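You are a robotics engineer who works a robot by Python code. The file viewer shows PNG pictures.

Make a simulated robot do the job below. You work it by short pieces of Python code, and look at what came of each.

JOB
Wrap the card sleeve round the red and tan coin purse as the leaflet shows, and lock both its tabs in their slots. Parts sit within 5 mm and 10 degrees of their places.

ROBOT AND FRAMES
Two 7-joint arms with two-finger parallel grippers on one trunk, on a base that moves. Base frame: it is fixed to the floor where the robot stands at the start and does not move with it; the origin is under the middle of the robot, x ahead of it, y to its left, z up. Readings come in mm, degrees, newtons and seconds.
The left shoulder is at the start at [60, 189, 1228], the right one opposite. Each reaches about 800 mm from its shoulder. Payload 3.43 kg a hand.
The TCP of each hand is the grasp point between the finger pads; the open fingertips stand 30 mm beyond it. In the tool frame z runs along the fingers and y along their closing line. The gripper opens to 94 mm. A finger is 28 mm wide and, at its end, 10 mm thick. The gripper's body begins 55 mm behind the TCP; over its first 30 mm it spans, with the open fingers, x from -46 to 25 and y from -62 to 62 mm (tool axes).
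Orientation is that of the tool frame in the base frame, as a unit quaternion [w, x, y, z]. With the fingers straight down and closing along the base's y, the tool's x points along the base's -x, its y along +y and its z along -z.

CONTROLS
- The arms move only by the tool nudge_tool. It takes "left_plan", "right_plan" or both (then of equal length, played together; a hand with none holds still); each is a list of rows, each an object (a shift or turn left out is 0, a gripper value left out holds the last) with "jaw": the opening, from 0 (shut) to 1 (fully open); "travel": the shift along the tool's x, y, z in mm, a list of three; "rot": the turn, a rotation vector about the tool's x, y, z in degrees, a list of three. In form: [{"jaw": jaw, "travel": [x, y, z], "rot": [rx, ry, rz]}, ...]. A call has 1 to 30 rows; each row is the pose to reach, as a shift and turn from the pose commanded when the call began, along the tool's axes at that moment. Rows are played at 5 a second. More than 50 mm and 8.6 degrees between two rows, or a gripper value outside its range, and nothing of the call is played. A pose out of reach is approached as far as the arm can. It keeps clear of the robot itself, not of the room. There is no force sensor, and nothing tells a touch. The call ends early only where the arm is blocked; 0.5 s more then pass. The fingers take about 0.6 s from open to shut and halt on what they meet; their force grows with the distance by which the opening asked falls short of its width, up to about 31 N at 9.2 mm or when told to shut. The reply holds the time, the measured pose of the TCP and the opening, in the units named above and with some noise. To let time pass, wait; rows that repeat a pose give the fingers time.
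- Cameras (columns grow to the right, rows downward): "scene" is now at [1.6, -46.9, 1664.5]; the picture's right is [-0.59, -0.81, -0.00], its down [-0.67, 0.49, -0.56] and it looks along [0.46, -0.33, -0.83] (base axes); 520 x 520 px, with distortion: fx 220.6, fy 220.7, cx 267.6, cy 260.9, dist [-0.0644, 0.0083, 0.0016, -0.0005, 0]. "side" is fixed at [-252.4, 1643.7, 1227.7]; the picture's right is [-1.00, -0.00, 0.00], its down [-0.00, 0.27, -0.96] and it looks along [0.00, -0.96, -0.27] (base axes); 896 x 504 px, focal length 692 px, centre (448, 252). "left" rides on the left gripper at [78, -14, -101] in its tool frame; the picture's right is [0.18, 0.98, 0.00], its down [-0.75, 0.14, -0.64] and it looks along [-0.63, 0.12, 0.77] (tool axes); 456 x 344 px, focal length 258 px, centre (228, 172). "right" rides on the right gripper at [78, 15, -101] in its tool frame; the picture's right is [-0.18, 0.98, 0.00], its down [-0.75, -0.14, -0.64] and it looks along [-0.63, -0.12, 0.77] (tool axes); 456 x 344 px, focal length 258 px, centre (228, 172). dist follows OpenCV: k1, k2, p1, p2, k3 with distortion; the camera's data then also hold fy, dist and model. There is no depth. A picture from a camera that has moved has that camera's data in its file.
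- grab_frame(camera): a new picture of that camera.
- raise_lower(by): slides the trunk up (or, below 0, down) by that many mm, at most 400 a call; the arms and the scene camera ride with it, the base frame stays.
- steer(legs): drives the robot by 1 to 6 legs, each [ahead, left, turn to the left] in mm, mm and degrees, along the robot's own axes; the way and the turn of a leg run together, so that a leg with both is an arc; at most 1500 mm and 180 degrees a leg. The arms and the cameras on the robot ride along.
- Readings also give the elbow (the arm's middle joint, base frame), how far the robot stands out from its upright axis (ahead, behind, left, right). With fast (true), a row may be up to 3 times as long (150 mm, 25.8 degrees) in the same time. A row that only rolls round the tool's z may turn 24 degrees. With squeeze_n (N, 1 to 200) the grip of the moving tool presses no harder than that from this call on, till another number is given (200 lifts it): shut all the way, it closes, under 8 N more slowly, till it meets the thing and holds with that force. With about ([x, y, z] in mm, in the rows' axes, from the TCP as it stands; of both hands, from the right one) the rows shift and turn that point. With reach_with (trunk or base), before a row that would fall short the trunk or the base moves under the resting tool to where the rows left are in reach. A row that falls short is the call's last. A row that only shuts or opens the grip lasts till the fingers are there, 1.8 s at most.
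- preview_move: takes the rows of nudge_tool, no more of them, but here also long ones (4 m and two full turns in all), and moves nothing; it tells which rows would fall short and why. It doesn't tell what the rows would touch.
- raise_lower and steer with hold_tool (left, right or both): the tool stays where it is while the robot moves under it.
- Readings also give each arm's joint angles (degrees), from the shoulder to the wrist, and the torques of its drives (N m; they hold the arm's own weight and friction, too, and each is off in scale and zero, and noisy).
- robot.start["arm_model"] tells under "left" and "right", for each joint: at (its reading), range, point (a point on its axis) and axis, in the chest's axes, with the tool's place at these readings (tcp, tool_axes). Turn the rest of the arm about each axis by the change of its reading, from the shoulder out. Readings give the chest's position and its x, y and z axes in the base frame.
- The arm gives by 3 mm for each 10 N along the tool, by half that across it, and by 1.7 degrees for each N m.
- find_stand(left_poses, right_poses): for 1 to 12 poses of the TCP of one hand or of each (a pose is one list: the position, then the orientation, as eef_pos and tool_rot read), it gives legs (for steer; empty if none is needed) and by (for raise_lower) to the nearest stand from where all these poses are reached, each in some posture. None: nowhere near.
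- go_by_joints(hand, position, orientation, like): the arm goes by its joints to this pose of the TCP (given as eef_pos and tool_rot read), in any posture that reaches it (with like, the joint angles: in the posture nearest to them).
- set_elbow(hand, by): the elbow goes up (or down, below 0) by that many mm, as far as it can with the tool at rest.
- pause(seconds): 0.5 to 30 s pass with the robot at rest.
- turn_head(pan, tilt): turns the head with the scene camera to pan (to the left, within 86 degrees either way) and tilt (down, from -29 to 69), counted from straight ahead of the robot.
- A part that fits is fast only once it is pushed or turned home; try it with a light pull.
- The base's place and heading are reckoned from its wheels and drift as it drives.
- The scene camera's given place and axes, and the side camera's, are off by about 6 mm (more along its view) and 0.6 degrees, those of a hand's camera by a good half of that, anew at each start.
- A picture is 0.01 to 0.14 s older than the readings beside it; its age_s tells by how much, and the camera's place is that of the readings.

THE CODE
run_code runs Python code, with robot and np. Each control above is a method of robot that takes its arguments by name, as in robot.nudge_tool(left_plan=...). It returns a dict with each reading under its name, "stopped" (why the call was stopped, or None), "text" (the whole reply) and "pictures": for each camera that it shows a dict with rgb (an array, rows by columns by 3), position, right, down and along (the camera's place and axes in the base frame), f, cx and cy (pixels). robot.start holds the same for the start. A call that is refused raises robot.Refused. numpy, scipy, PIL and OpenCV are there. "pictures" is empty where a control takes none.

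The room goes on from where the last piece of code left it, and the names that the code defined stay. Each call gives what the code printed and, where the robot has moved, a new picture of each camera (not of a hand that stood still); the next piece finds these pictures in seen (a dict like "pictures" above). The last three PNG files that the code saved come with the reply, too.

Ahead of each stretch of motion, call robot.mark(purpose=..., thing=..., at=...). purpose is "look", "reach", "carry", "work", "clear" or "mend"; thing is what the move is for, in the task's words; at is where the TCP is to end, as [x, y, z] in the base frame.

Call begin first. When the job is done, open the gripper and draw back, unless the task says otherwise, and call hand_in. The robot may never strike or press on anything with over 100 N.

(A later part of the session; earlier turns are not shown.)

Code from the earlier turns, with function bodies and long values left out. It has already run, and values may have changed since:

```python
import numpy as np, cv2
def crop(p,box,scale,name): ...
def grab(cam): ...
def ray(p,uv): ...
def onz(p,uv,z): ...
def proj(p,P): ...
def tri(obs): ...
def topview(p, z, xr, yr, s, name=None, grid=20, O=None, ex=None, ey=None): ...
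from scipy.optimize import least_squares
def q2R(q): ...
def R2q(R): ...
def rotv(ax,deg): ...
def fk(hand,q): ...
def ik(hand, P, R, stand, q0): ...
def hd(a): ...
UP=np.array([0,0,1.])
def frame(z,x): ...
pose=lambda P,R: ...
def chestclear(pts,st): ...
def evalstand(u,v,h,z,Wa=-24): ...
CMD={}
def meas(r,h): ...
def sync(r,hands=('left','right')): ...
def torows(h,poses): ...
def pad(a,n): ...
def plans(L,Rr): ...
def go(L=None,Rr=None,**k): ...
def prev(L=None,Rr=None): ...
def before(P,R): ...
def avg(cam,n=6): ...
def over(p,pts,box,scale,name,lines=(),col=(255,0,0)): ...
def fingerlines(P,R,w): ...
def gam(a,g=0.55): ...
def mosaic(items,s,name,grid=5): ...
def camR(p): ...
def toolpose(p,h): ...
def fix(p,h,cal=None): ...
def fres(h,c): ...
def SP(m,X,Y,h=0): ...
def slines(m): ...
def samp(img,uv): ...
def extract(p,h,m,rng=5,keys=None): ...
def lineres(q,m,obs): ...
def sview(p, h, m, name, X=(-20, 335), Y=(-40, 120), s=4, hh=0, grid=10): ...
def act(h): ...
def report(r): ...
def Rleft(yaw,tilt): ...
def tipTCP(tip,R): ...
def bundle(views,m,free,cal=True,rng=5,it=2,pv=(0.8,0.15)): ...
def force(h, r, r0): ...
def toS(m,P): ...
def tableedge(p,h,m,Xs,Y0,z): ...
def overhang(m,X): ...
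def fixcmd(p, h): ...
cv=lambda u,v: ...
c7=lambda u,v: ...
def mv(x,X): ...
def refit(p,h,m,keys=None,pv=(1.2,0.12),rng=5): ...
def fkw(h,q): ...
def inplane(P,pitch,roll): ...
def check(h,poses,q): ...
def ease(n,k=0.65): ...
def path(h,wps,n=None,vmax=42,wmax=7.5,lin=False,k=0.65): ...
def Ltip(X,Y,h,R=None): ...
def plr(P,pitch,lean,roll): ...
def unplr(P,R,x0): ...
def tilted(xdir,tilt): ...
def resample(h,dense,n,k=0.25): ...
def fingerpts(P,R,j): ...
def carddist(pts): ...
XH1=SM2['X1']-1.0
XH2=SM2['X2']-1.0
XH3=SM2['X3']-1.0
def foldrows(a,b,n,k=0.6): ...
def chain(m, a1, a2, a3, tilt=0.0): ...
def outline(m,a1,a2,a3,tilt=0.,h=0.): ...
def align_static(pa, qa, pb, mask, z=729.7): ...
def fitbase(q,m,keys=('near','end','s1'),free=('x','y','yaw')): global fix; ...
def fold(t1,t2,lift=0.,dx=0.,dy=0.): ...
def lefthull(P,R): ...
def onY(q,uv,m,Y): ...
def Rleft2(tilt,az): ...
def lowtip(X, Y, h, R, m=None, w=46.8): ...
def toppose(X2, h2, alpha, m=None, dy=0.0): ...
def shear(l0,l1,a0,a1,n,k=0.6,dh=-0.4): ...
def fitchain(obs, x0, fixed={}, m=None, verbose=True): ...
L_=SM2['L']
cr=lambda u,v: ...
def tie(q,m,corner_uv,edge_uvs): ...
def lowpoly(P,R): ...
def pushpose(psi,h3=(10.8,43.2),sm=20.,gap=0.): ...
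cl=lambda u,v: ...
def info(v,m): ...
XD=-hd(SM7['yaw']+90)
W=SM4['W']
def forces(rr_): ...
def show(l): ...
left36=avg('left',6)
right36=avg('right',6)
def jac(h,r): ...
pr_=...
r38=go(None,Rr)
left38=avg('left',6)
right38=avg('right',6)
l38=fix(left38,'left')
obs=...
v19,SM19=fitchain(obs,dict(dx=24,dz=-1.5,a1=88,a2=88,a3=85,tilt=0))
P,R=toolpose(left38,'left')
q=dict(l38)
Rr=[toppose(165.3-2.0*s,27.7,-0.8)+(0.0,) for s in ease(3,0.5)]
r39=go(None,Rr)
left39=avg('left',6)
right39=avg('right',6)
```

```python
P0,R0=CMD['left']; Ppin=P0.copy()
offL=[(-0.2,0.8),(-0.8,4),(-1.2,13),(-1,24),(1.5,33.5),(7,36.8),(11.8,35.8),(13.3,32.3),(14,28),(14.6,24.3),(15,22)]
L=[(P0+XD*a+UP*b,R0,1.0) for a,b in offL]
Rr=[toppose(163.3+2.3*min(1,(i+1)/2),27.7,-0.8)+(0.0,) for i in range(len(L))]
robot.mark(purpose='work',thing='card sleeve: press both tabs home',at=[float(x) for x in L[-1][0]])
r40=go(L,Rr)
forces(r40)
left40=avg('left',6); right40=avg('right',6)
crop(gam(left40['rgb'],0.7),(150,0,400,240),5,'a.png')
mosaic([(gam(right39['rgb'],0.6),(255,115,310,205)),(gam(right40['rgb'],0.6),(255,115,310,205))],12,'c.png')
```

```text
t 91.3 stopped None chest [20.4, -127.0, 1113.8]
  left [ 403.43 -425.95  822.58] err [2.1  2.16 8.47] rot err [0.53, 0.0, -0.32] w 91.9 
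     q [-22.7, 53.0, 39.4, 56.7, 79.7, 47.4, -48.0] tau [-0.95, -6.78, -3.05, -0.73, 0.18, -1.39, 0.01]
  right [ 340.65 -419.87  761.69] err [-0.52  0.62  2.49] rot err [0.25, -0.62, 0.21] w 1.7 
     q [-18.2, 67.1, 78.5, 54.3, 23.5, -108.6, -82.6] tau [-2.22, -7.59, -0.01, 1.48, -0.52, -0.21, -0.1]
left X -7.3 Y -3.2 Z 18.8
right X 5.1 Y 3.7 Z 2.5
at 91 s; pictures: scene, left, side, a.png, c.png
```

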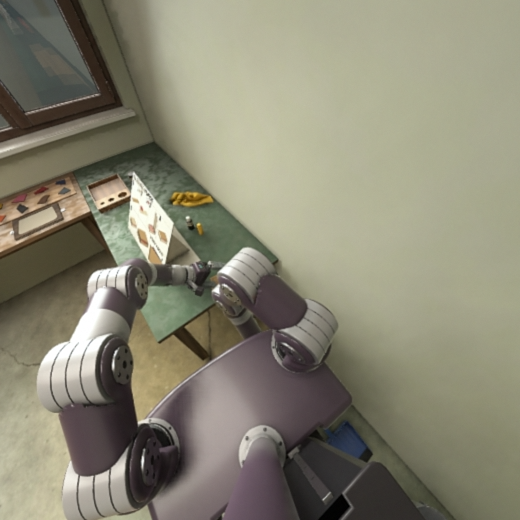

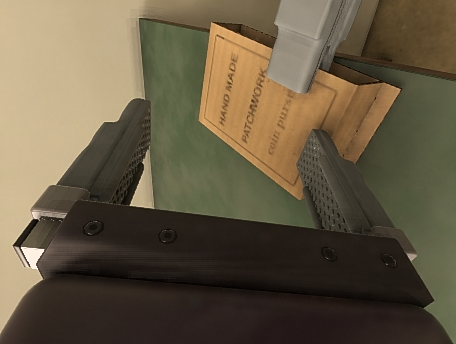

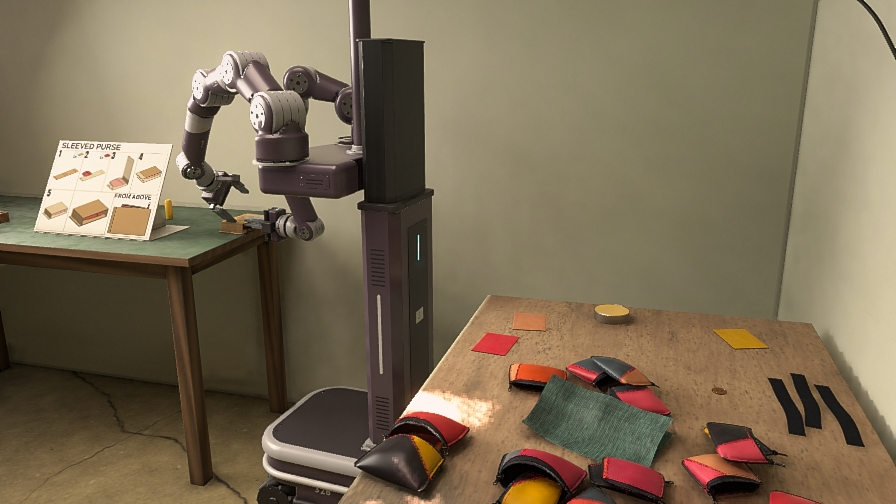

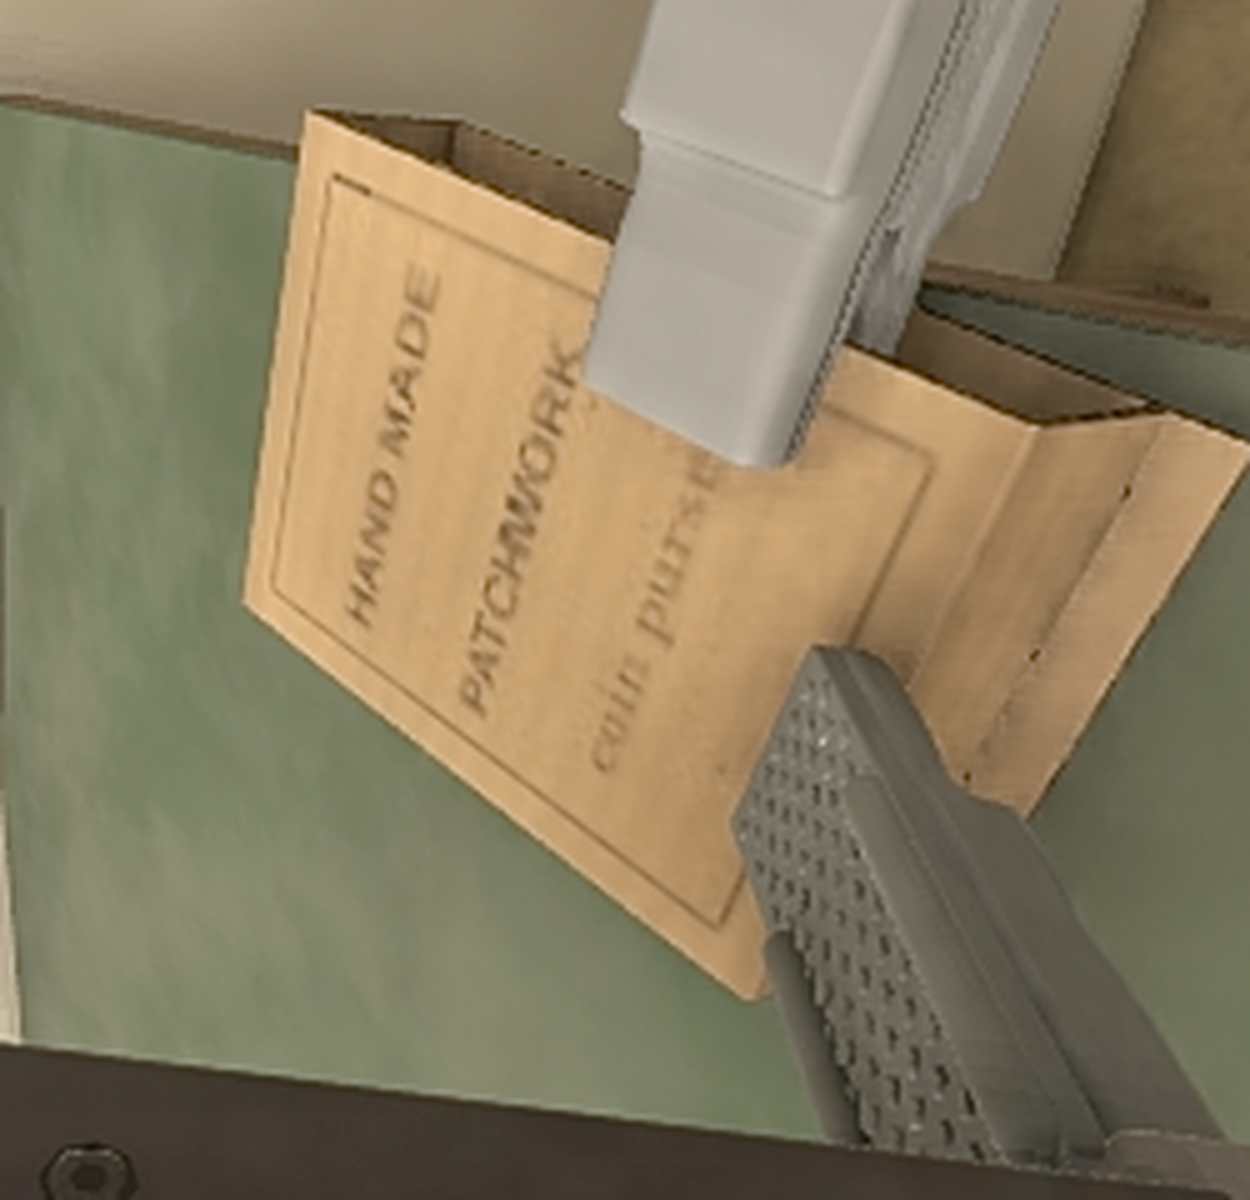

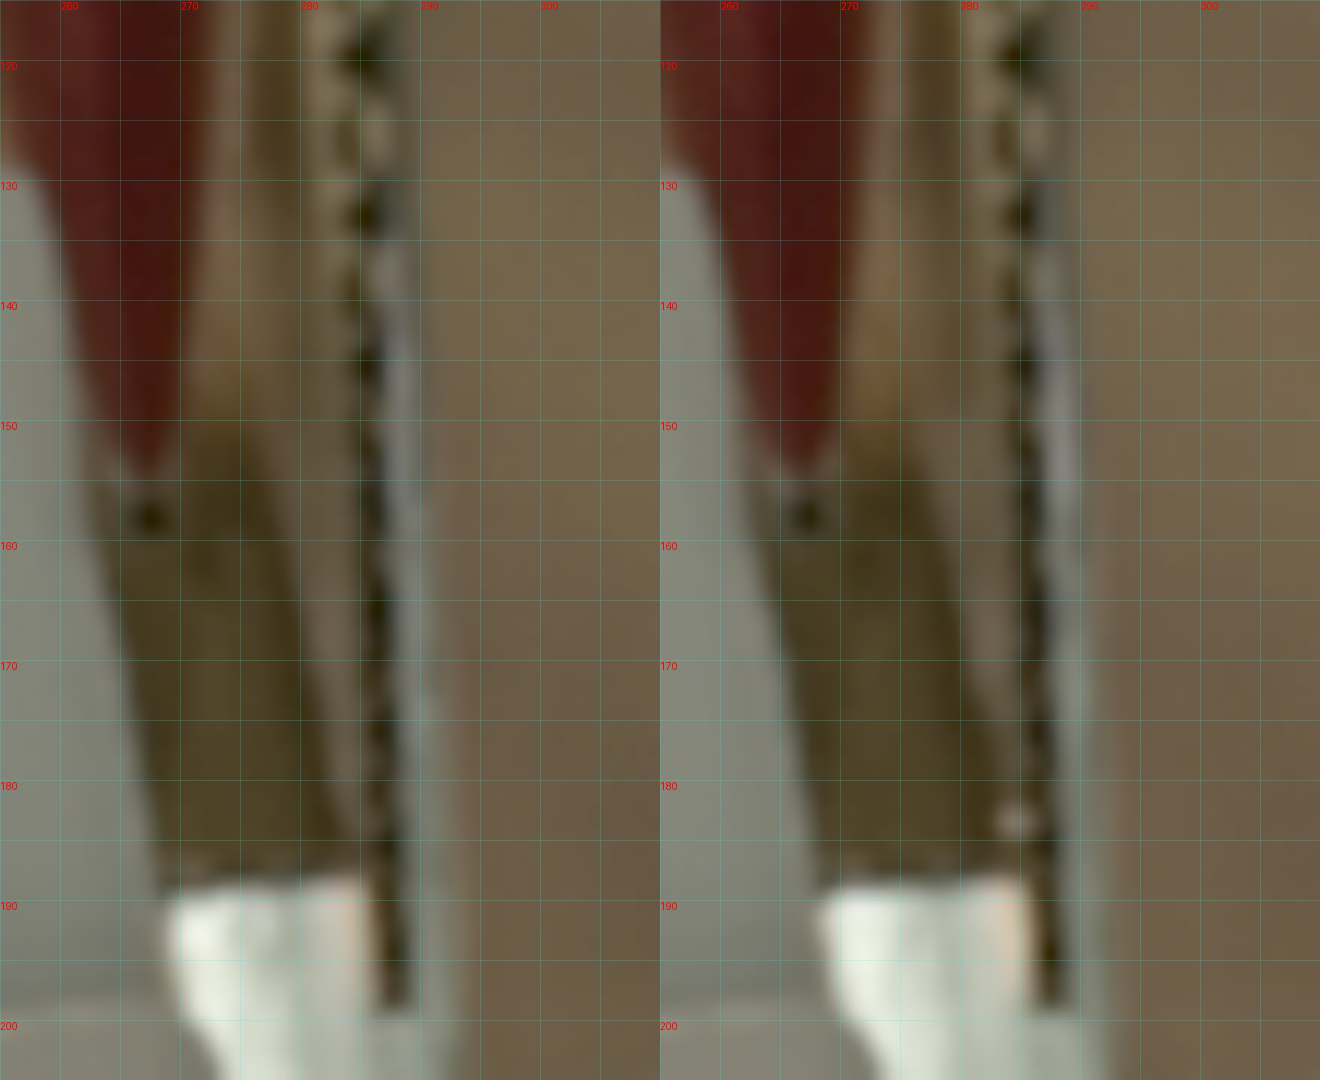

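```python
P0,R0=CMD['left']
offL=[(15.3,19.6),(15.5,18.3),(15,22),(13.5,31),(10.5,36.5),(3,36),(-2,29),(-3,17),(-2.5,7),(-1.8,2),(-1.4,-0.6),(-1.3,-1.3)]
offL+=[offL[-1]]*3
L=[(Ppin+XD*a+UP*b,R0,1.0) for a,b in offL]
al=[-0.8]*11+[-0.55,-0.05,0.4,0.6]
Rr=[toppose(165.6,27.7+0.3*(a+0.8)/1.4,a)+(0.0,) for a in al]
robot.mark(purpose='work',thing='card sleeve: press the tabs home and check them with a light pull',at=[float(x) for x in L[-1][0]])
r41=go(L,Rr)
forces(r41)
left41=avg('left',6); right41=avg('right',6)
show(left41)
mosaic([(gam(right40['rgb'],0.6),(255,115,310,205)),(gam(right41['rgb'],0.6),(255,115,310,205))],12,'c.png')
```

```text
t 94.5 stopped None chest [21.1, -128.9, 1114.2]
  left [ 409.42 -413.84  794.44] err [ 1.24 -0.52  3.63] rot err [-0.05, 0.14, -0.22] w 92.9 
     q [-20.9, 56.7, 40.5, 54.0, 80.8, 48.2, -51.6] tau [1.3, -10.62, -4.88, -1.1, 0.27, -0.72, 0.09]
  right [ 341.82 -419.83  761.92] err [0.65 0.66 0.31] rot err [-0.25, -0.1, 0.23] w 1.7 
     q [-18.5, 66.3, 78.9, 54.9, 23.8, -108.6, -81.7] tau [-1.61, -8.7, 0.74, 1.98, -0.04, -1.01, 0.29]
left X 0.5 Y 0.1 Z 8.4
right X 2.8 Y 7.1 Z -3.6
at 94 s; pictures: scene, left, side, a.png, b.png, c.png
```

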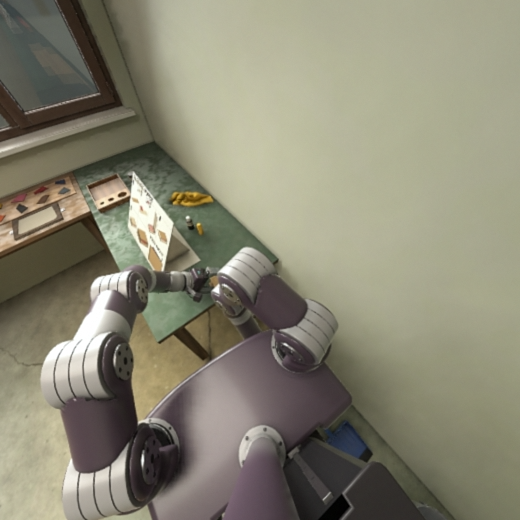

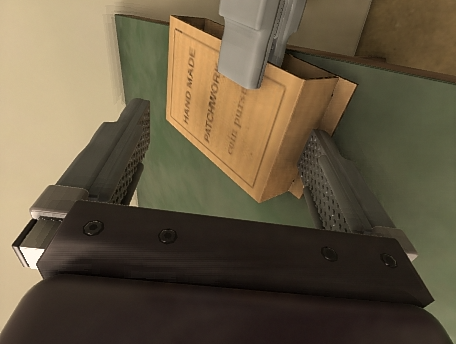

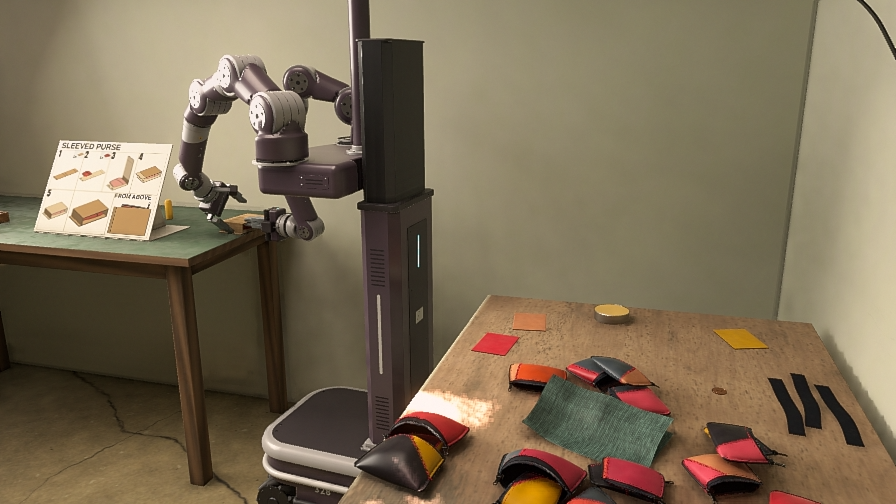

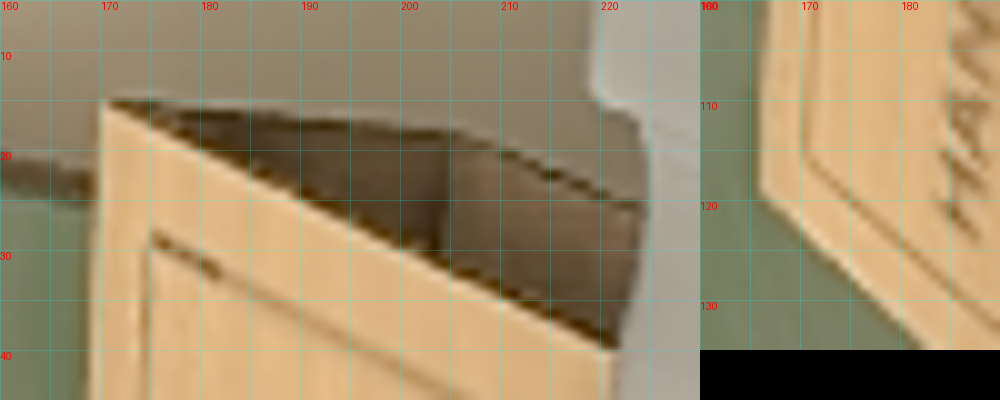

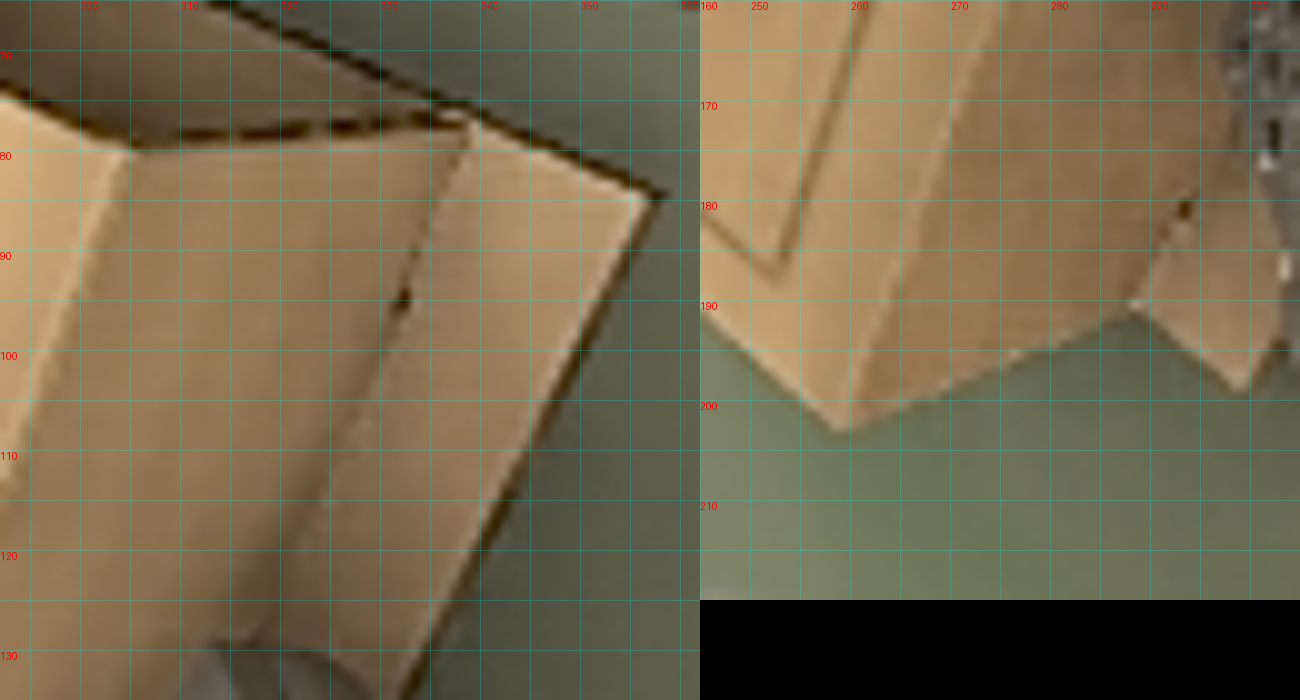

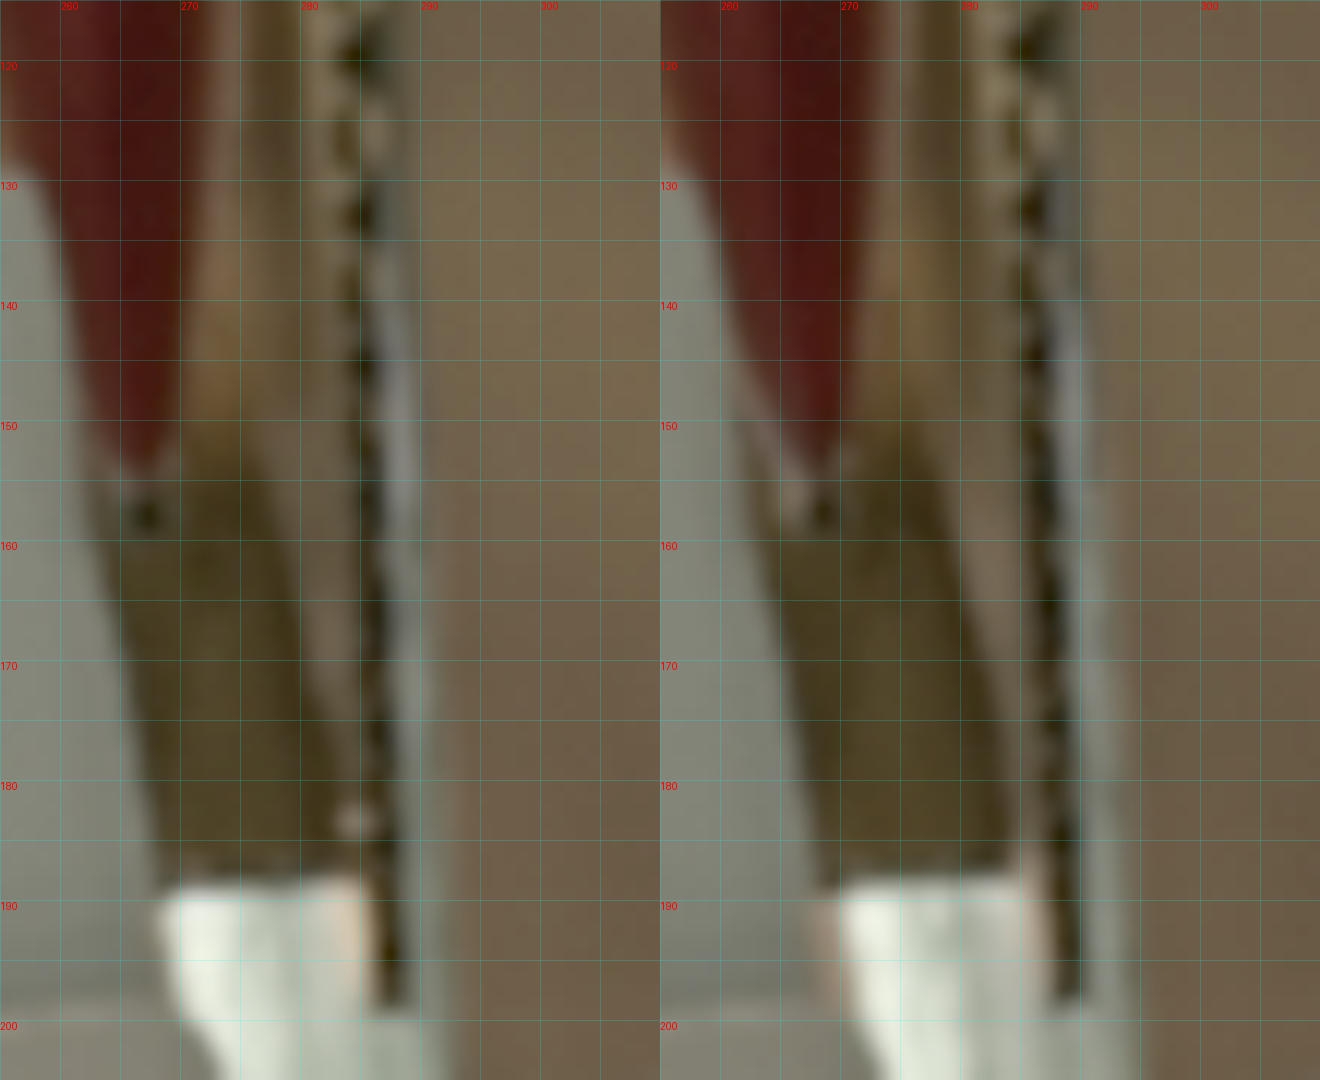

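```python
l41=fix(left41,'left')
obs=[(l41,(357.8,85.2),0,0,0,0),(l41,(299.2,199.4),0,0,W,0),(l41,(333.9,94.1),0,9.4,9.1,0),(l41,(293.6,181.8),0,9.4,W-9.1,0),
(l41,(339.3,78.0),3,L_,0,-3),(l41,(170.0,14.8),2,XH2,0,-3),(l41,(165.8,119.3),2,XH2,W,-3),
(l41,(205.7,18.4),0,XH1-1.5,0,0),(l41,(306.0,80.3),3,XH3,0,-3),(l41,(259.8,203.2),3,XH3,W,-3),(l41,(288.0,191.4),3,L_,W,-3)]
v20,SM20=fitchain(obs,dict(dx=24,dz=-1.5,a1=88,a2=88,a3=85,tilt=0)); info(v20,SM20)
P,R=toolpose(left41,'left')
print('low',toS(SM20,P+R@np.array([0,56.8,30])),'up',toS(SM20,P+R@np.array([0,46.8,30])))
mosaic([(gam(x['rgb'],0.7),b) for x,b in ((left39,(326,67,350,101)),(left41,(324,67,348,101)),(left36,(325,67,349,101)))],18,'b.png')
crop(gam(right41['rgb'],0.7),(170,0,400,210),5,'c.png')
crop(gam(right40['rgb'],0.7),(170,0,400,210),5,'a.png')
```

```text
{'dx': (28.7, 0.18), 'dy': (-0.83, 0.15), 'dz': (-1.21, 0.36), 'dyaw': (-0.19, 0.08), 'a1': (85.93, 0.45), 'a2': (93.77, 0.52), 'a3': (85.89, 0.54), 'tilt': (0.05, 0.16)} 
res [-0.6, -0.2, 0.4, -0.1, 0.0, 0.2, 0.2, 0.3, 0.2, -0.4, -0.4, -0.1, 0.2, -0.3, 0.3, -0.2, -0.4, 0.6, 0.1, 0.3, 0.2, -0.3]
hinge 3 [13.74 -0.   28.98] tab end [11.35  0.   -2.3 ] alpha 0.3
low [ 2.23 42.28  0.13] up [ 8.64 42.24  7.81]
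at 94 s; pictures: b.png, c.png, a.png
```

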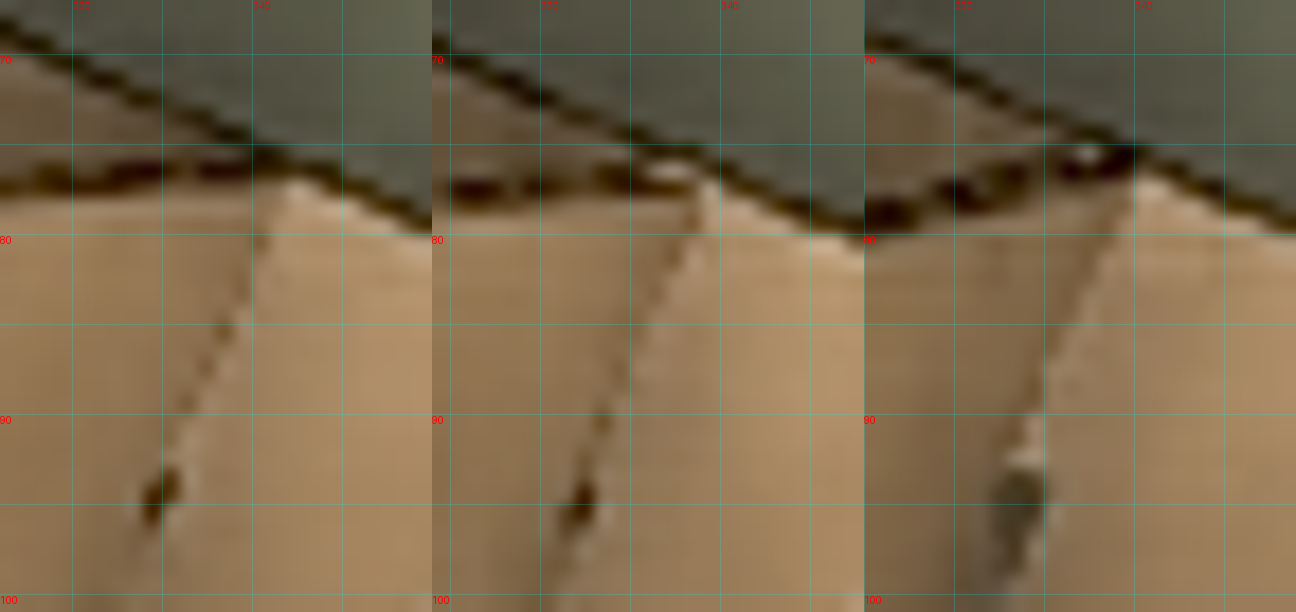

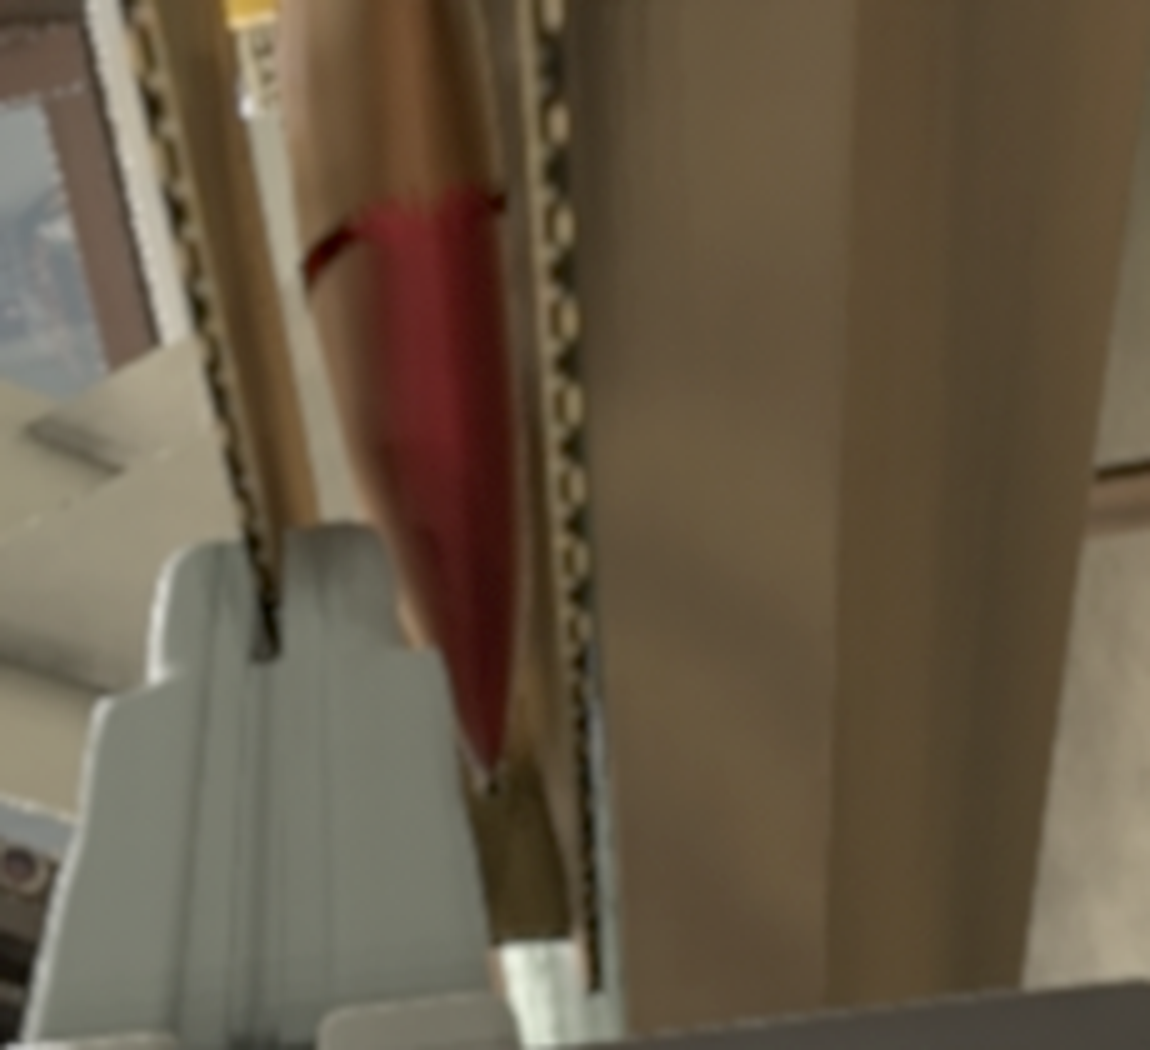

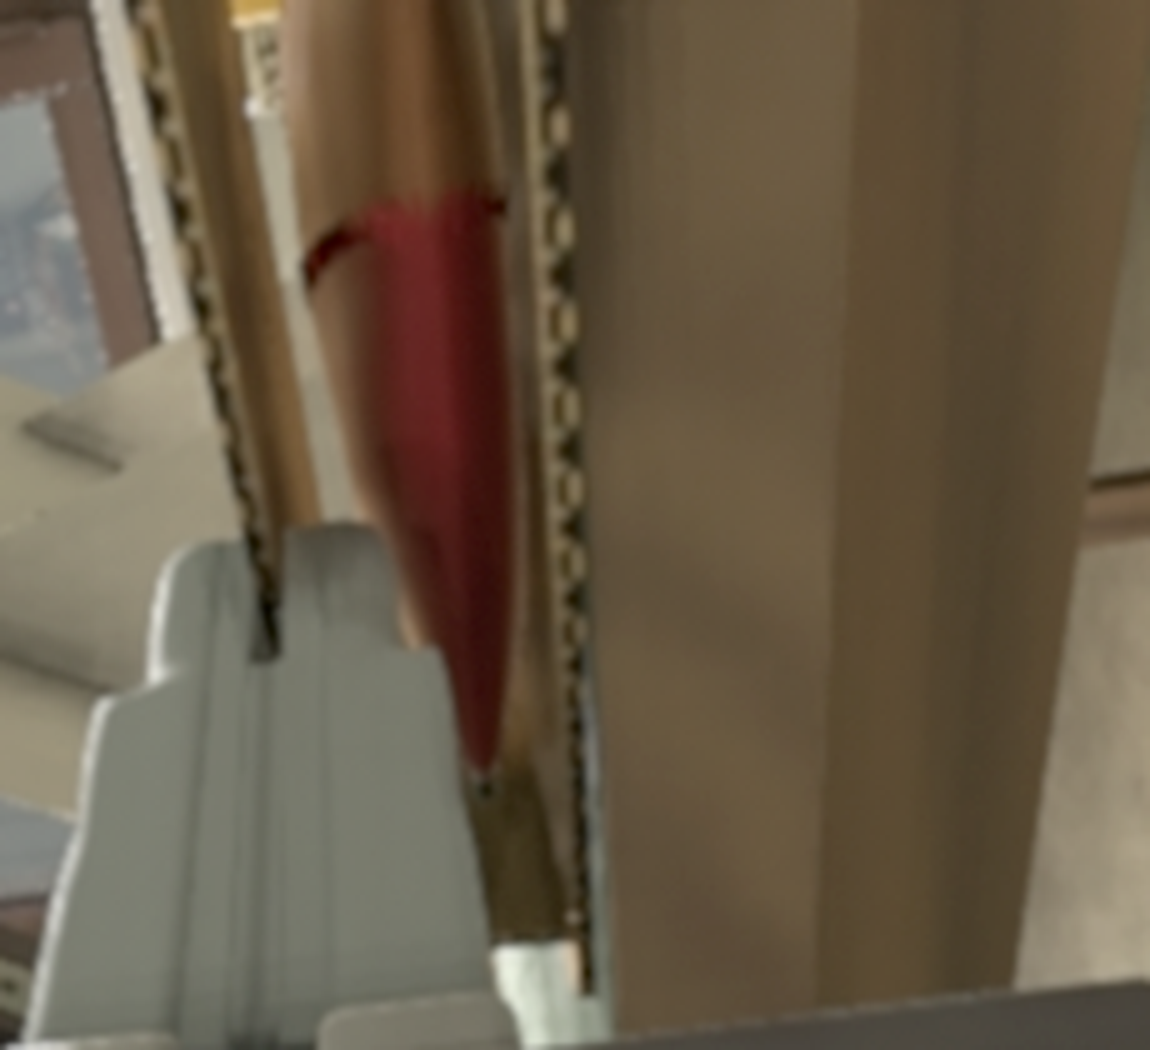

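```python
import cv2
from scipy.ndimage import map_coordinates
def shift(a,b,box):
    A=a['rgb'].astype(float).mean(2); B=b['rgb'].astype(float).mean(2)
    A=cv2.GaussianBlur(A,(0,0),1); B=cv2.GaussianBlur(B,(0,0),1)
    yy,xx=np.mgrid[box[1]:box[3],box[0]:box[2]]; T=A[yy,xx]
    def f(x):
        I=map_coordinates(B,[yy+x[1],xx+x[0]],order=3); return ((I-I.mean())/I.std()-(T-T.mean())/T.std()).ravel()
    return least_squares(f,[0,0],diff_step=None).x
Rr=[toppose(165.6,28.0,0.6+0.38*s)+(0.0,) for s in (0.55,1)]
robot.mark(purpose='work',thing='card sleeve: light pull to check the tabs',at=[float(x) for x in Rr[-1][0]])
r42=go(None,Rr)
forces(r42)
left42=avg('left',6); right42=avg('right',6)
def rel(a,b):
    t=shift(a,b,(245,185,275,210)); c=shift(a,b,(345,76,365,95)); print('top far corner',t,'base corner',c,'rel',t-c)
rel(left41,left42)
for nm,x in (('39',right39),('41',right41),('42',right42)): print(nm,'base corner in right cam vs 40',shift(right40,x,(283,186,293,204)))
print('1 mm of h3 in left cam',proj(l41,SP(SM20,13.7,W,31))-proj(l41,SP(SM20,13.7,W,30)))
mosaic([(gam(right41['rgb'],0.6),(255,115,310,205)),(gam(right42['rgb'],0.6),(255,115,310,205))],12,'c.png')
```

```text
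t 95.1 stopped None chest [21.1, -129.0, 1114.2]
  left [ 409.41 -413.83  794.52] err [ 1.22 -0.51  3.71] rot err [-0.03, 0.13, -0.23] w 92.9 
     q [-20.9, 56.7, 40.5, 54.1, 80.8, 48.2, -51.6] tau [1.18, -10.28, -5.26, -1.78, 0.39, -0.68, 0.02]
  right [ 340.55 -419.77  763.7 ] err [-0.61  0.72  1.52] rot err [-0.2, -0.07, 0.08] w 1.7 
     q [-18.6, 66.2, 79.0, 54.9, 24.0, -108.6, -81.2] tau [-1.83, -8.46, 0.56, 1.74, -0.09, -0.92, 0.38]
left X -1.4 Y -1.9 Z 10.3
right X 3.4 Y 6.5 Z -2.5
top far corner [-0.43  0.09] base corner [ 0.04 -0.  ] rel [-0.46  0.09]
39 base corner in right cam vs 40 [0.01 0.09]
41 base corner in right cam vs 40 [ 1.12 -0.53]
42 base corner in right cam vs 40 [ 1.64 -0.65]
1 mm of h3 in left cam [-1.02  0.55]
at 95 s; pictures: scene, side, c.png
```

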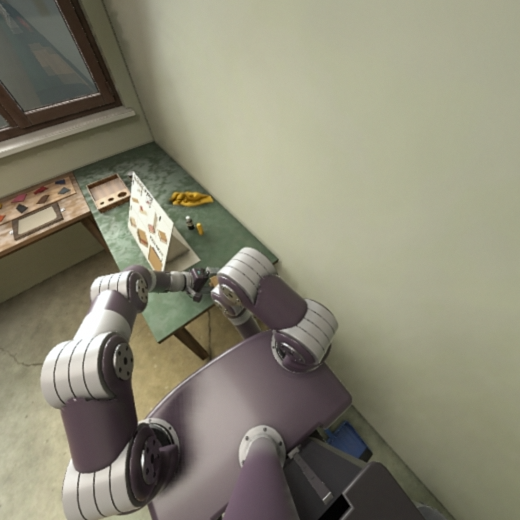

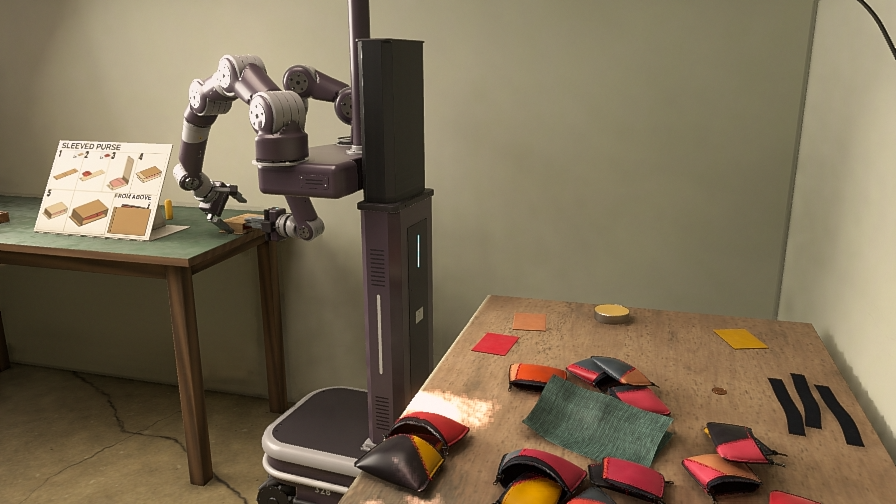

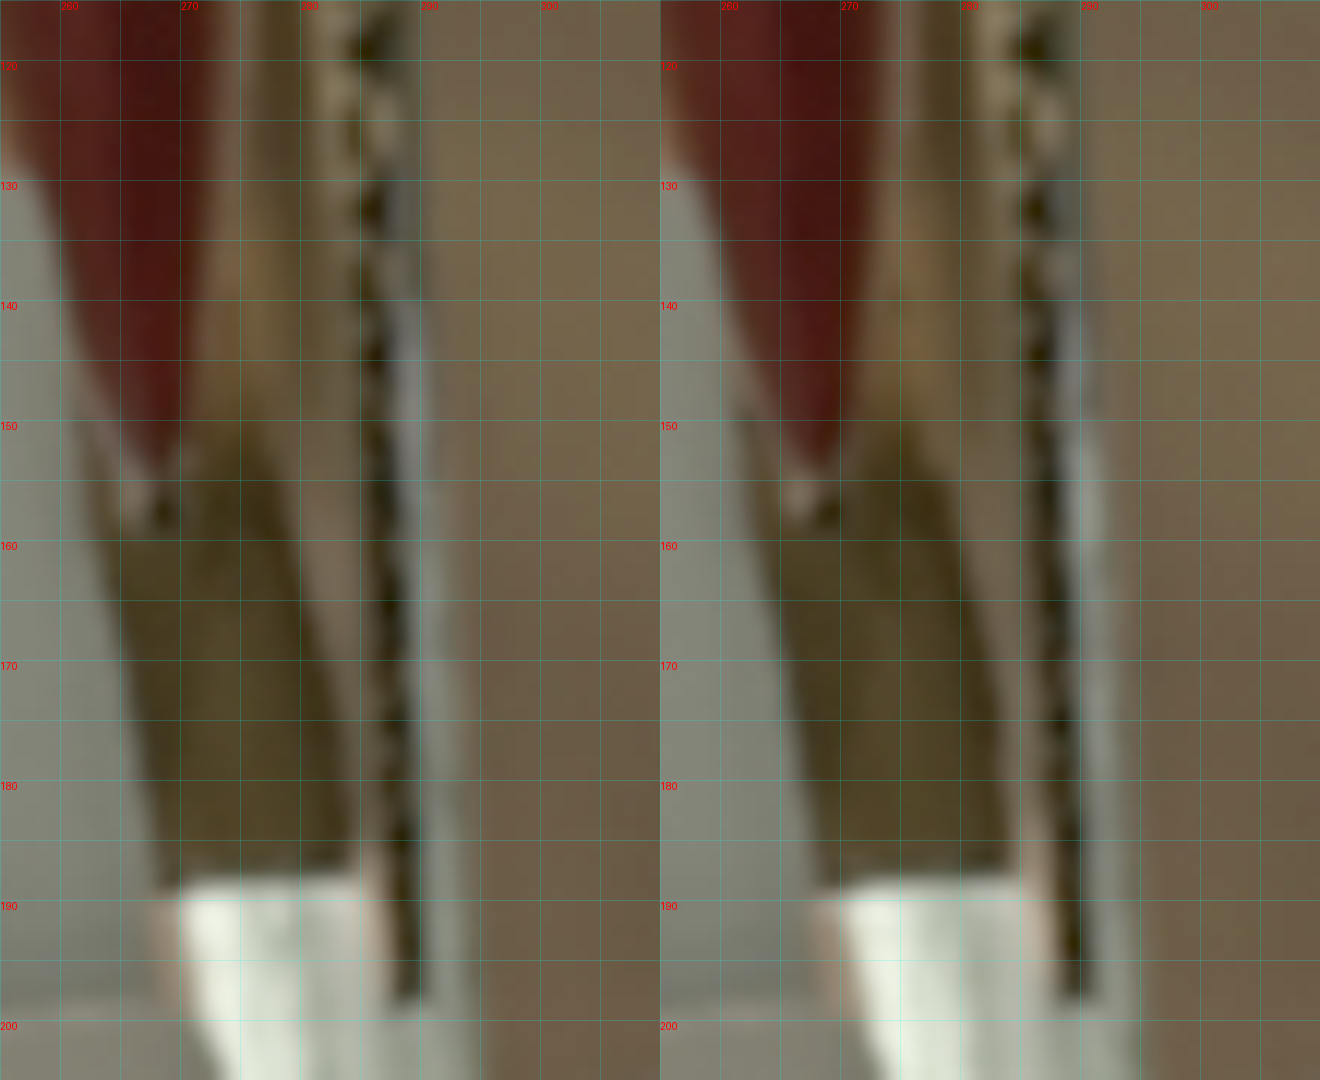

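```python
Rr=[toppose(165.6,28.0,0.98+0.42*s)+(0.0,) for s in (0.55,1)]
r43=go(None,Rr)
forces(r43)
left43=avg('left',6); right43=avg('right',6)
rel(left41,left43)
for nm,x in (('41',right41),('42',right42),('43',right43)): print(nm,'base corner in right cam vs 40',shift(right40,x,(283,186,293,204)))
mosaic([(gam(right42['rgb'],0.6),(255,115,310,205)),(gam(right43['rgb'],0.6),(255,115,310,205))],12,'c.png')
mosaic([(gam(x['rgb'],0.7),(310,67,362,135)) for x in (left41,left43)],12,'b.png')
```

```text
t 95.5 stopped None chest [21.1, -129.0, 1114.2]
  left [ 409.41 -413.83  794.41] err [ 1.22 -0.51  3.61] rot err [-0.03, 0.13, -0.24] w 92.9 
     q [-20.9, 56.7, 40.4, 54.0, 80.8, 48.2, -51.6] tau [1.28, -10.41, -4.34, -1.67, 0.43, -0.76, 0.06]
  right [ 340.36 -419.46  763.54] err [-0.8   1.05  0.73] rot err [-0.42, 0.03, 0.01] w 1.7 
     q [-18.6, 66.2, 79.0, 54.9, 24.1, -108.6, -81.0] tau [-1.04, -8.52, 0.69, 2.02, -0.1, -1.14, 0.3]
left X -0.4 Y -0.8 Z 9.8
right X 1.7 Y 6.8 Z -3.6
top far corner [-1.4   0.07] base corner [0.04 0.01] rel [-1.44  0.06]
41 base corner in right cam vs 40 [ 1.12 -0.53]
42 base corner in right cam vs 40 [ 1.64 -0.65]
43 base corner in right cam vs 40 [ 3.25 -0.97]
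at 96 s; pictures: scene, side, c.png, b.png
```

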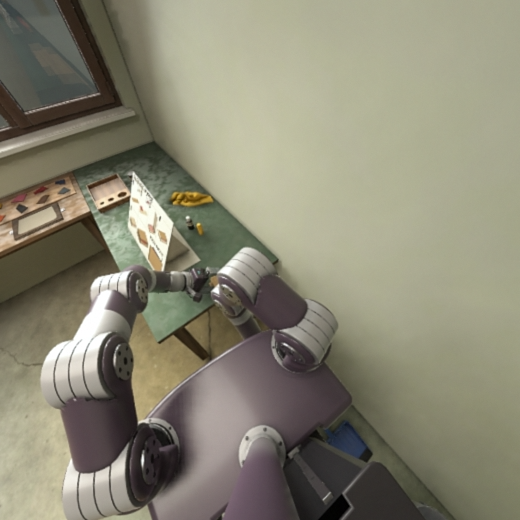

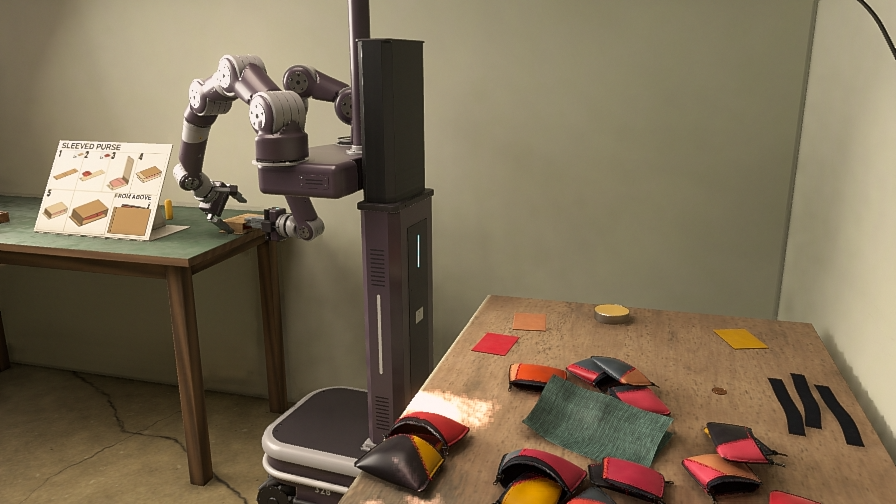

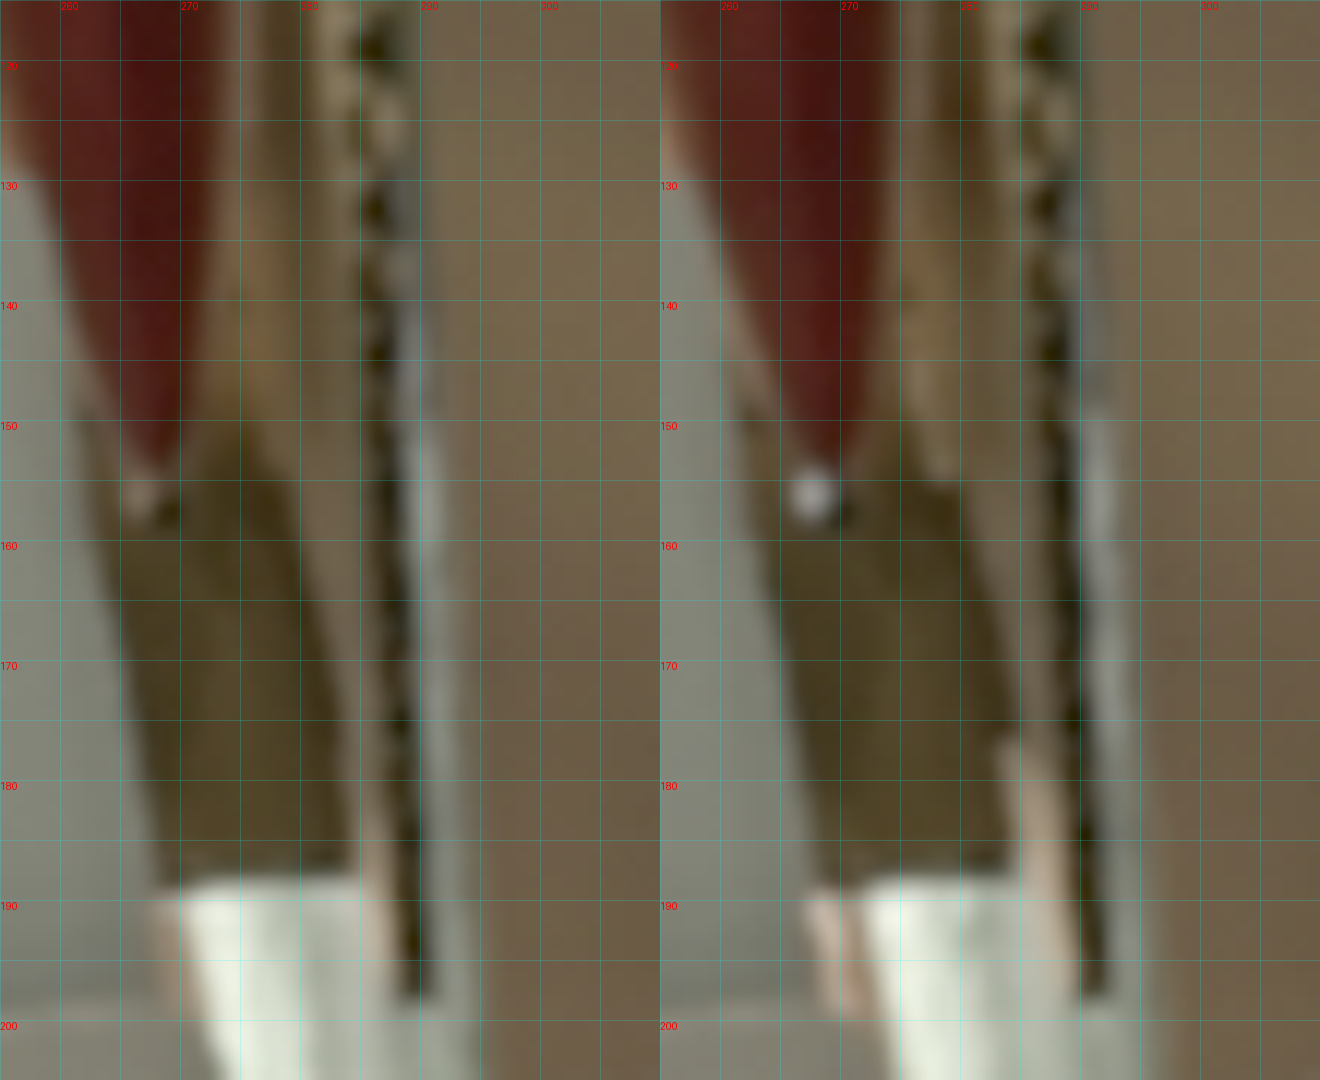

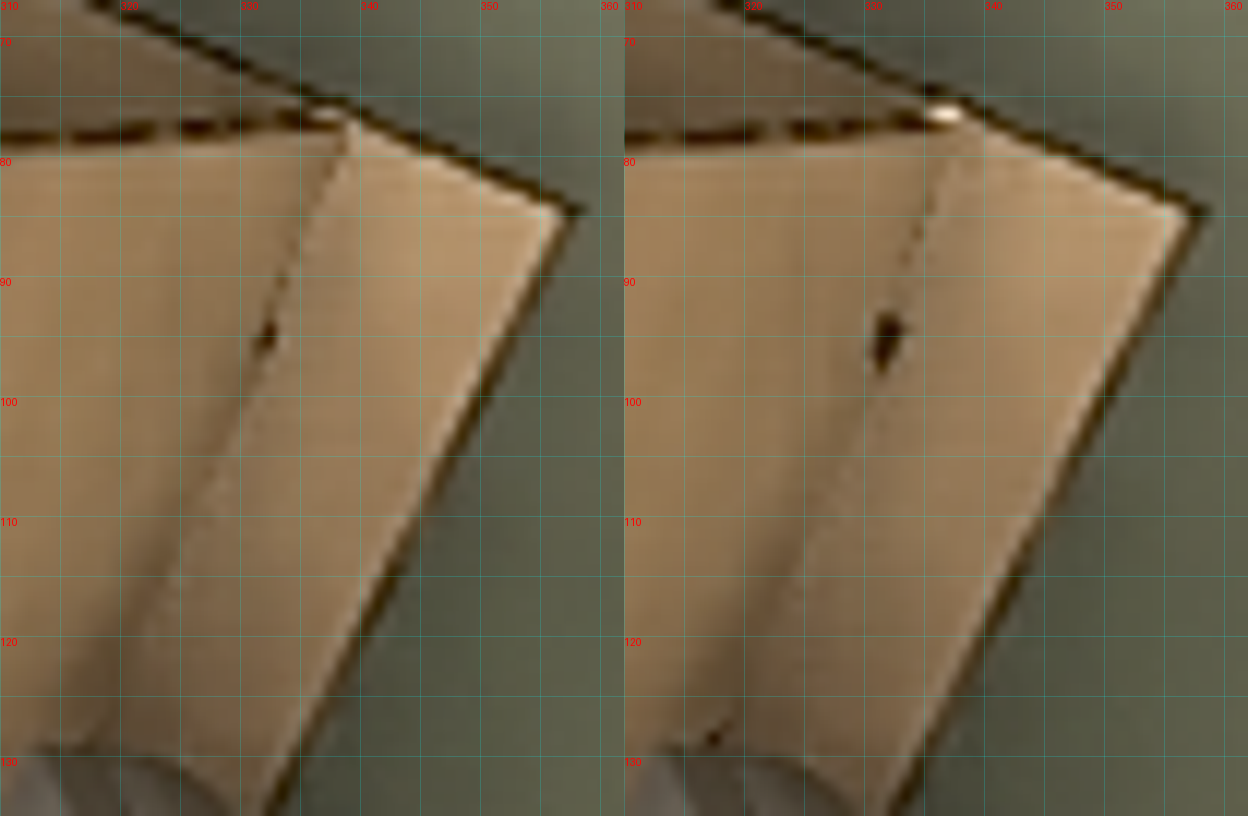

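```python
Rr=[toppose(*p_)+(0.0,) for p_ in ((165.6,28.0,1.9),(165.3,28.0,2.35),(164.5,28.0,2.5),(164.0,28.0,2.5))]
robot.mark(purpose='work',thing='card sleeve: lift the tabs clear of their slots',at=[float(x) for x in Rr[-1][0]])
r44=go(None,Rr)
forces(r44)
left44=avg('left',6); right44=avg('right',6)
rel(left41,left44)
show(left44)
mosaic([(gam(right43['rgb'],0.6),(255,115,310,205)),(gam(right44['rgb'],0.6),(255,115,310,205))],12,'c.png')
```

```text
t 96.7 stopped None chest [20.7, -128.7, 1114.2]
  left [ 409.28 -413.82  794.4 ] err [ 1.09 -0.5   3.59] rot err [-0.07, 0.09, -0.17] w 93.0 
     q [-20.9, 56.8, 40.5, 54.0, 80.9, 48.2, -51.7] tau [1.0, -9.81, -5.26, -1.89, 0.33, -0.45, -0.01]
  right [ 341.66 -417.85  764.94] err [-0.16  1.26  0.48] rot err [-0.14, -0.24, -0.04] w 1.7 
     q [-19.3, 65.5, 79.3, 55.2, 24.9, -108.5, -79.2] tau [-1.18, -8.02, -0.23, 1.0, -0.27, -0.64, 0.07]
left X -2.2 Y -2.2 Z 11.1
right X 2.6 Y 2.8 Z 0.8
top far corner [-4.58  3.01] base corner [0.28 0.17] rel [-4.86  2.84]
at 97 s; pictures: scene, side, a.png, b.png, c.png
```

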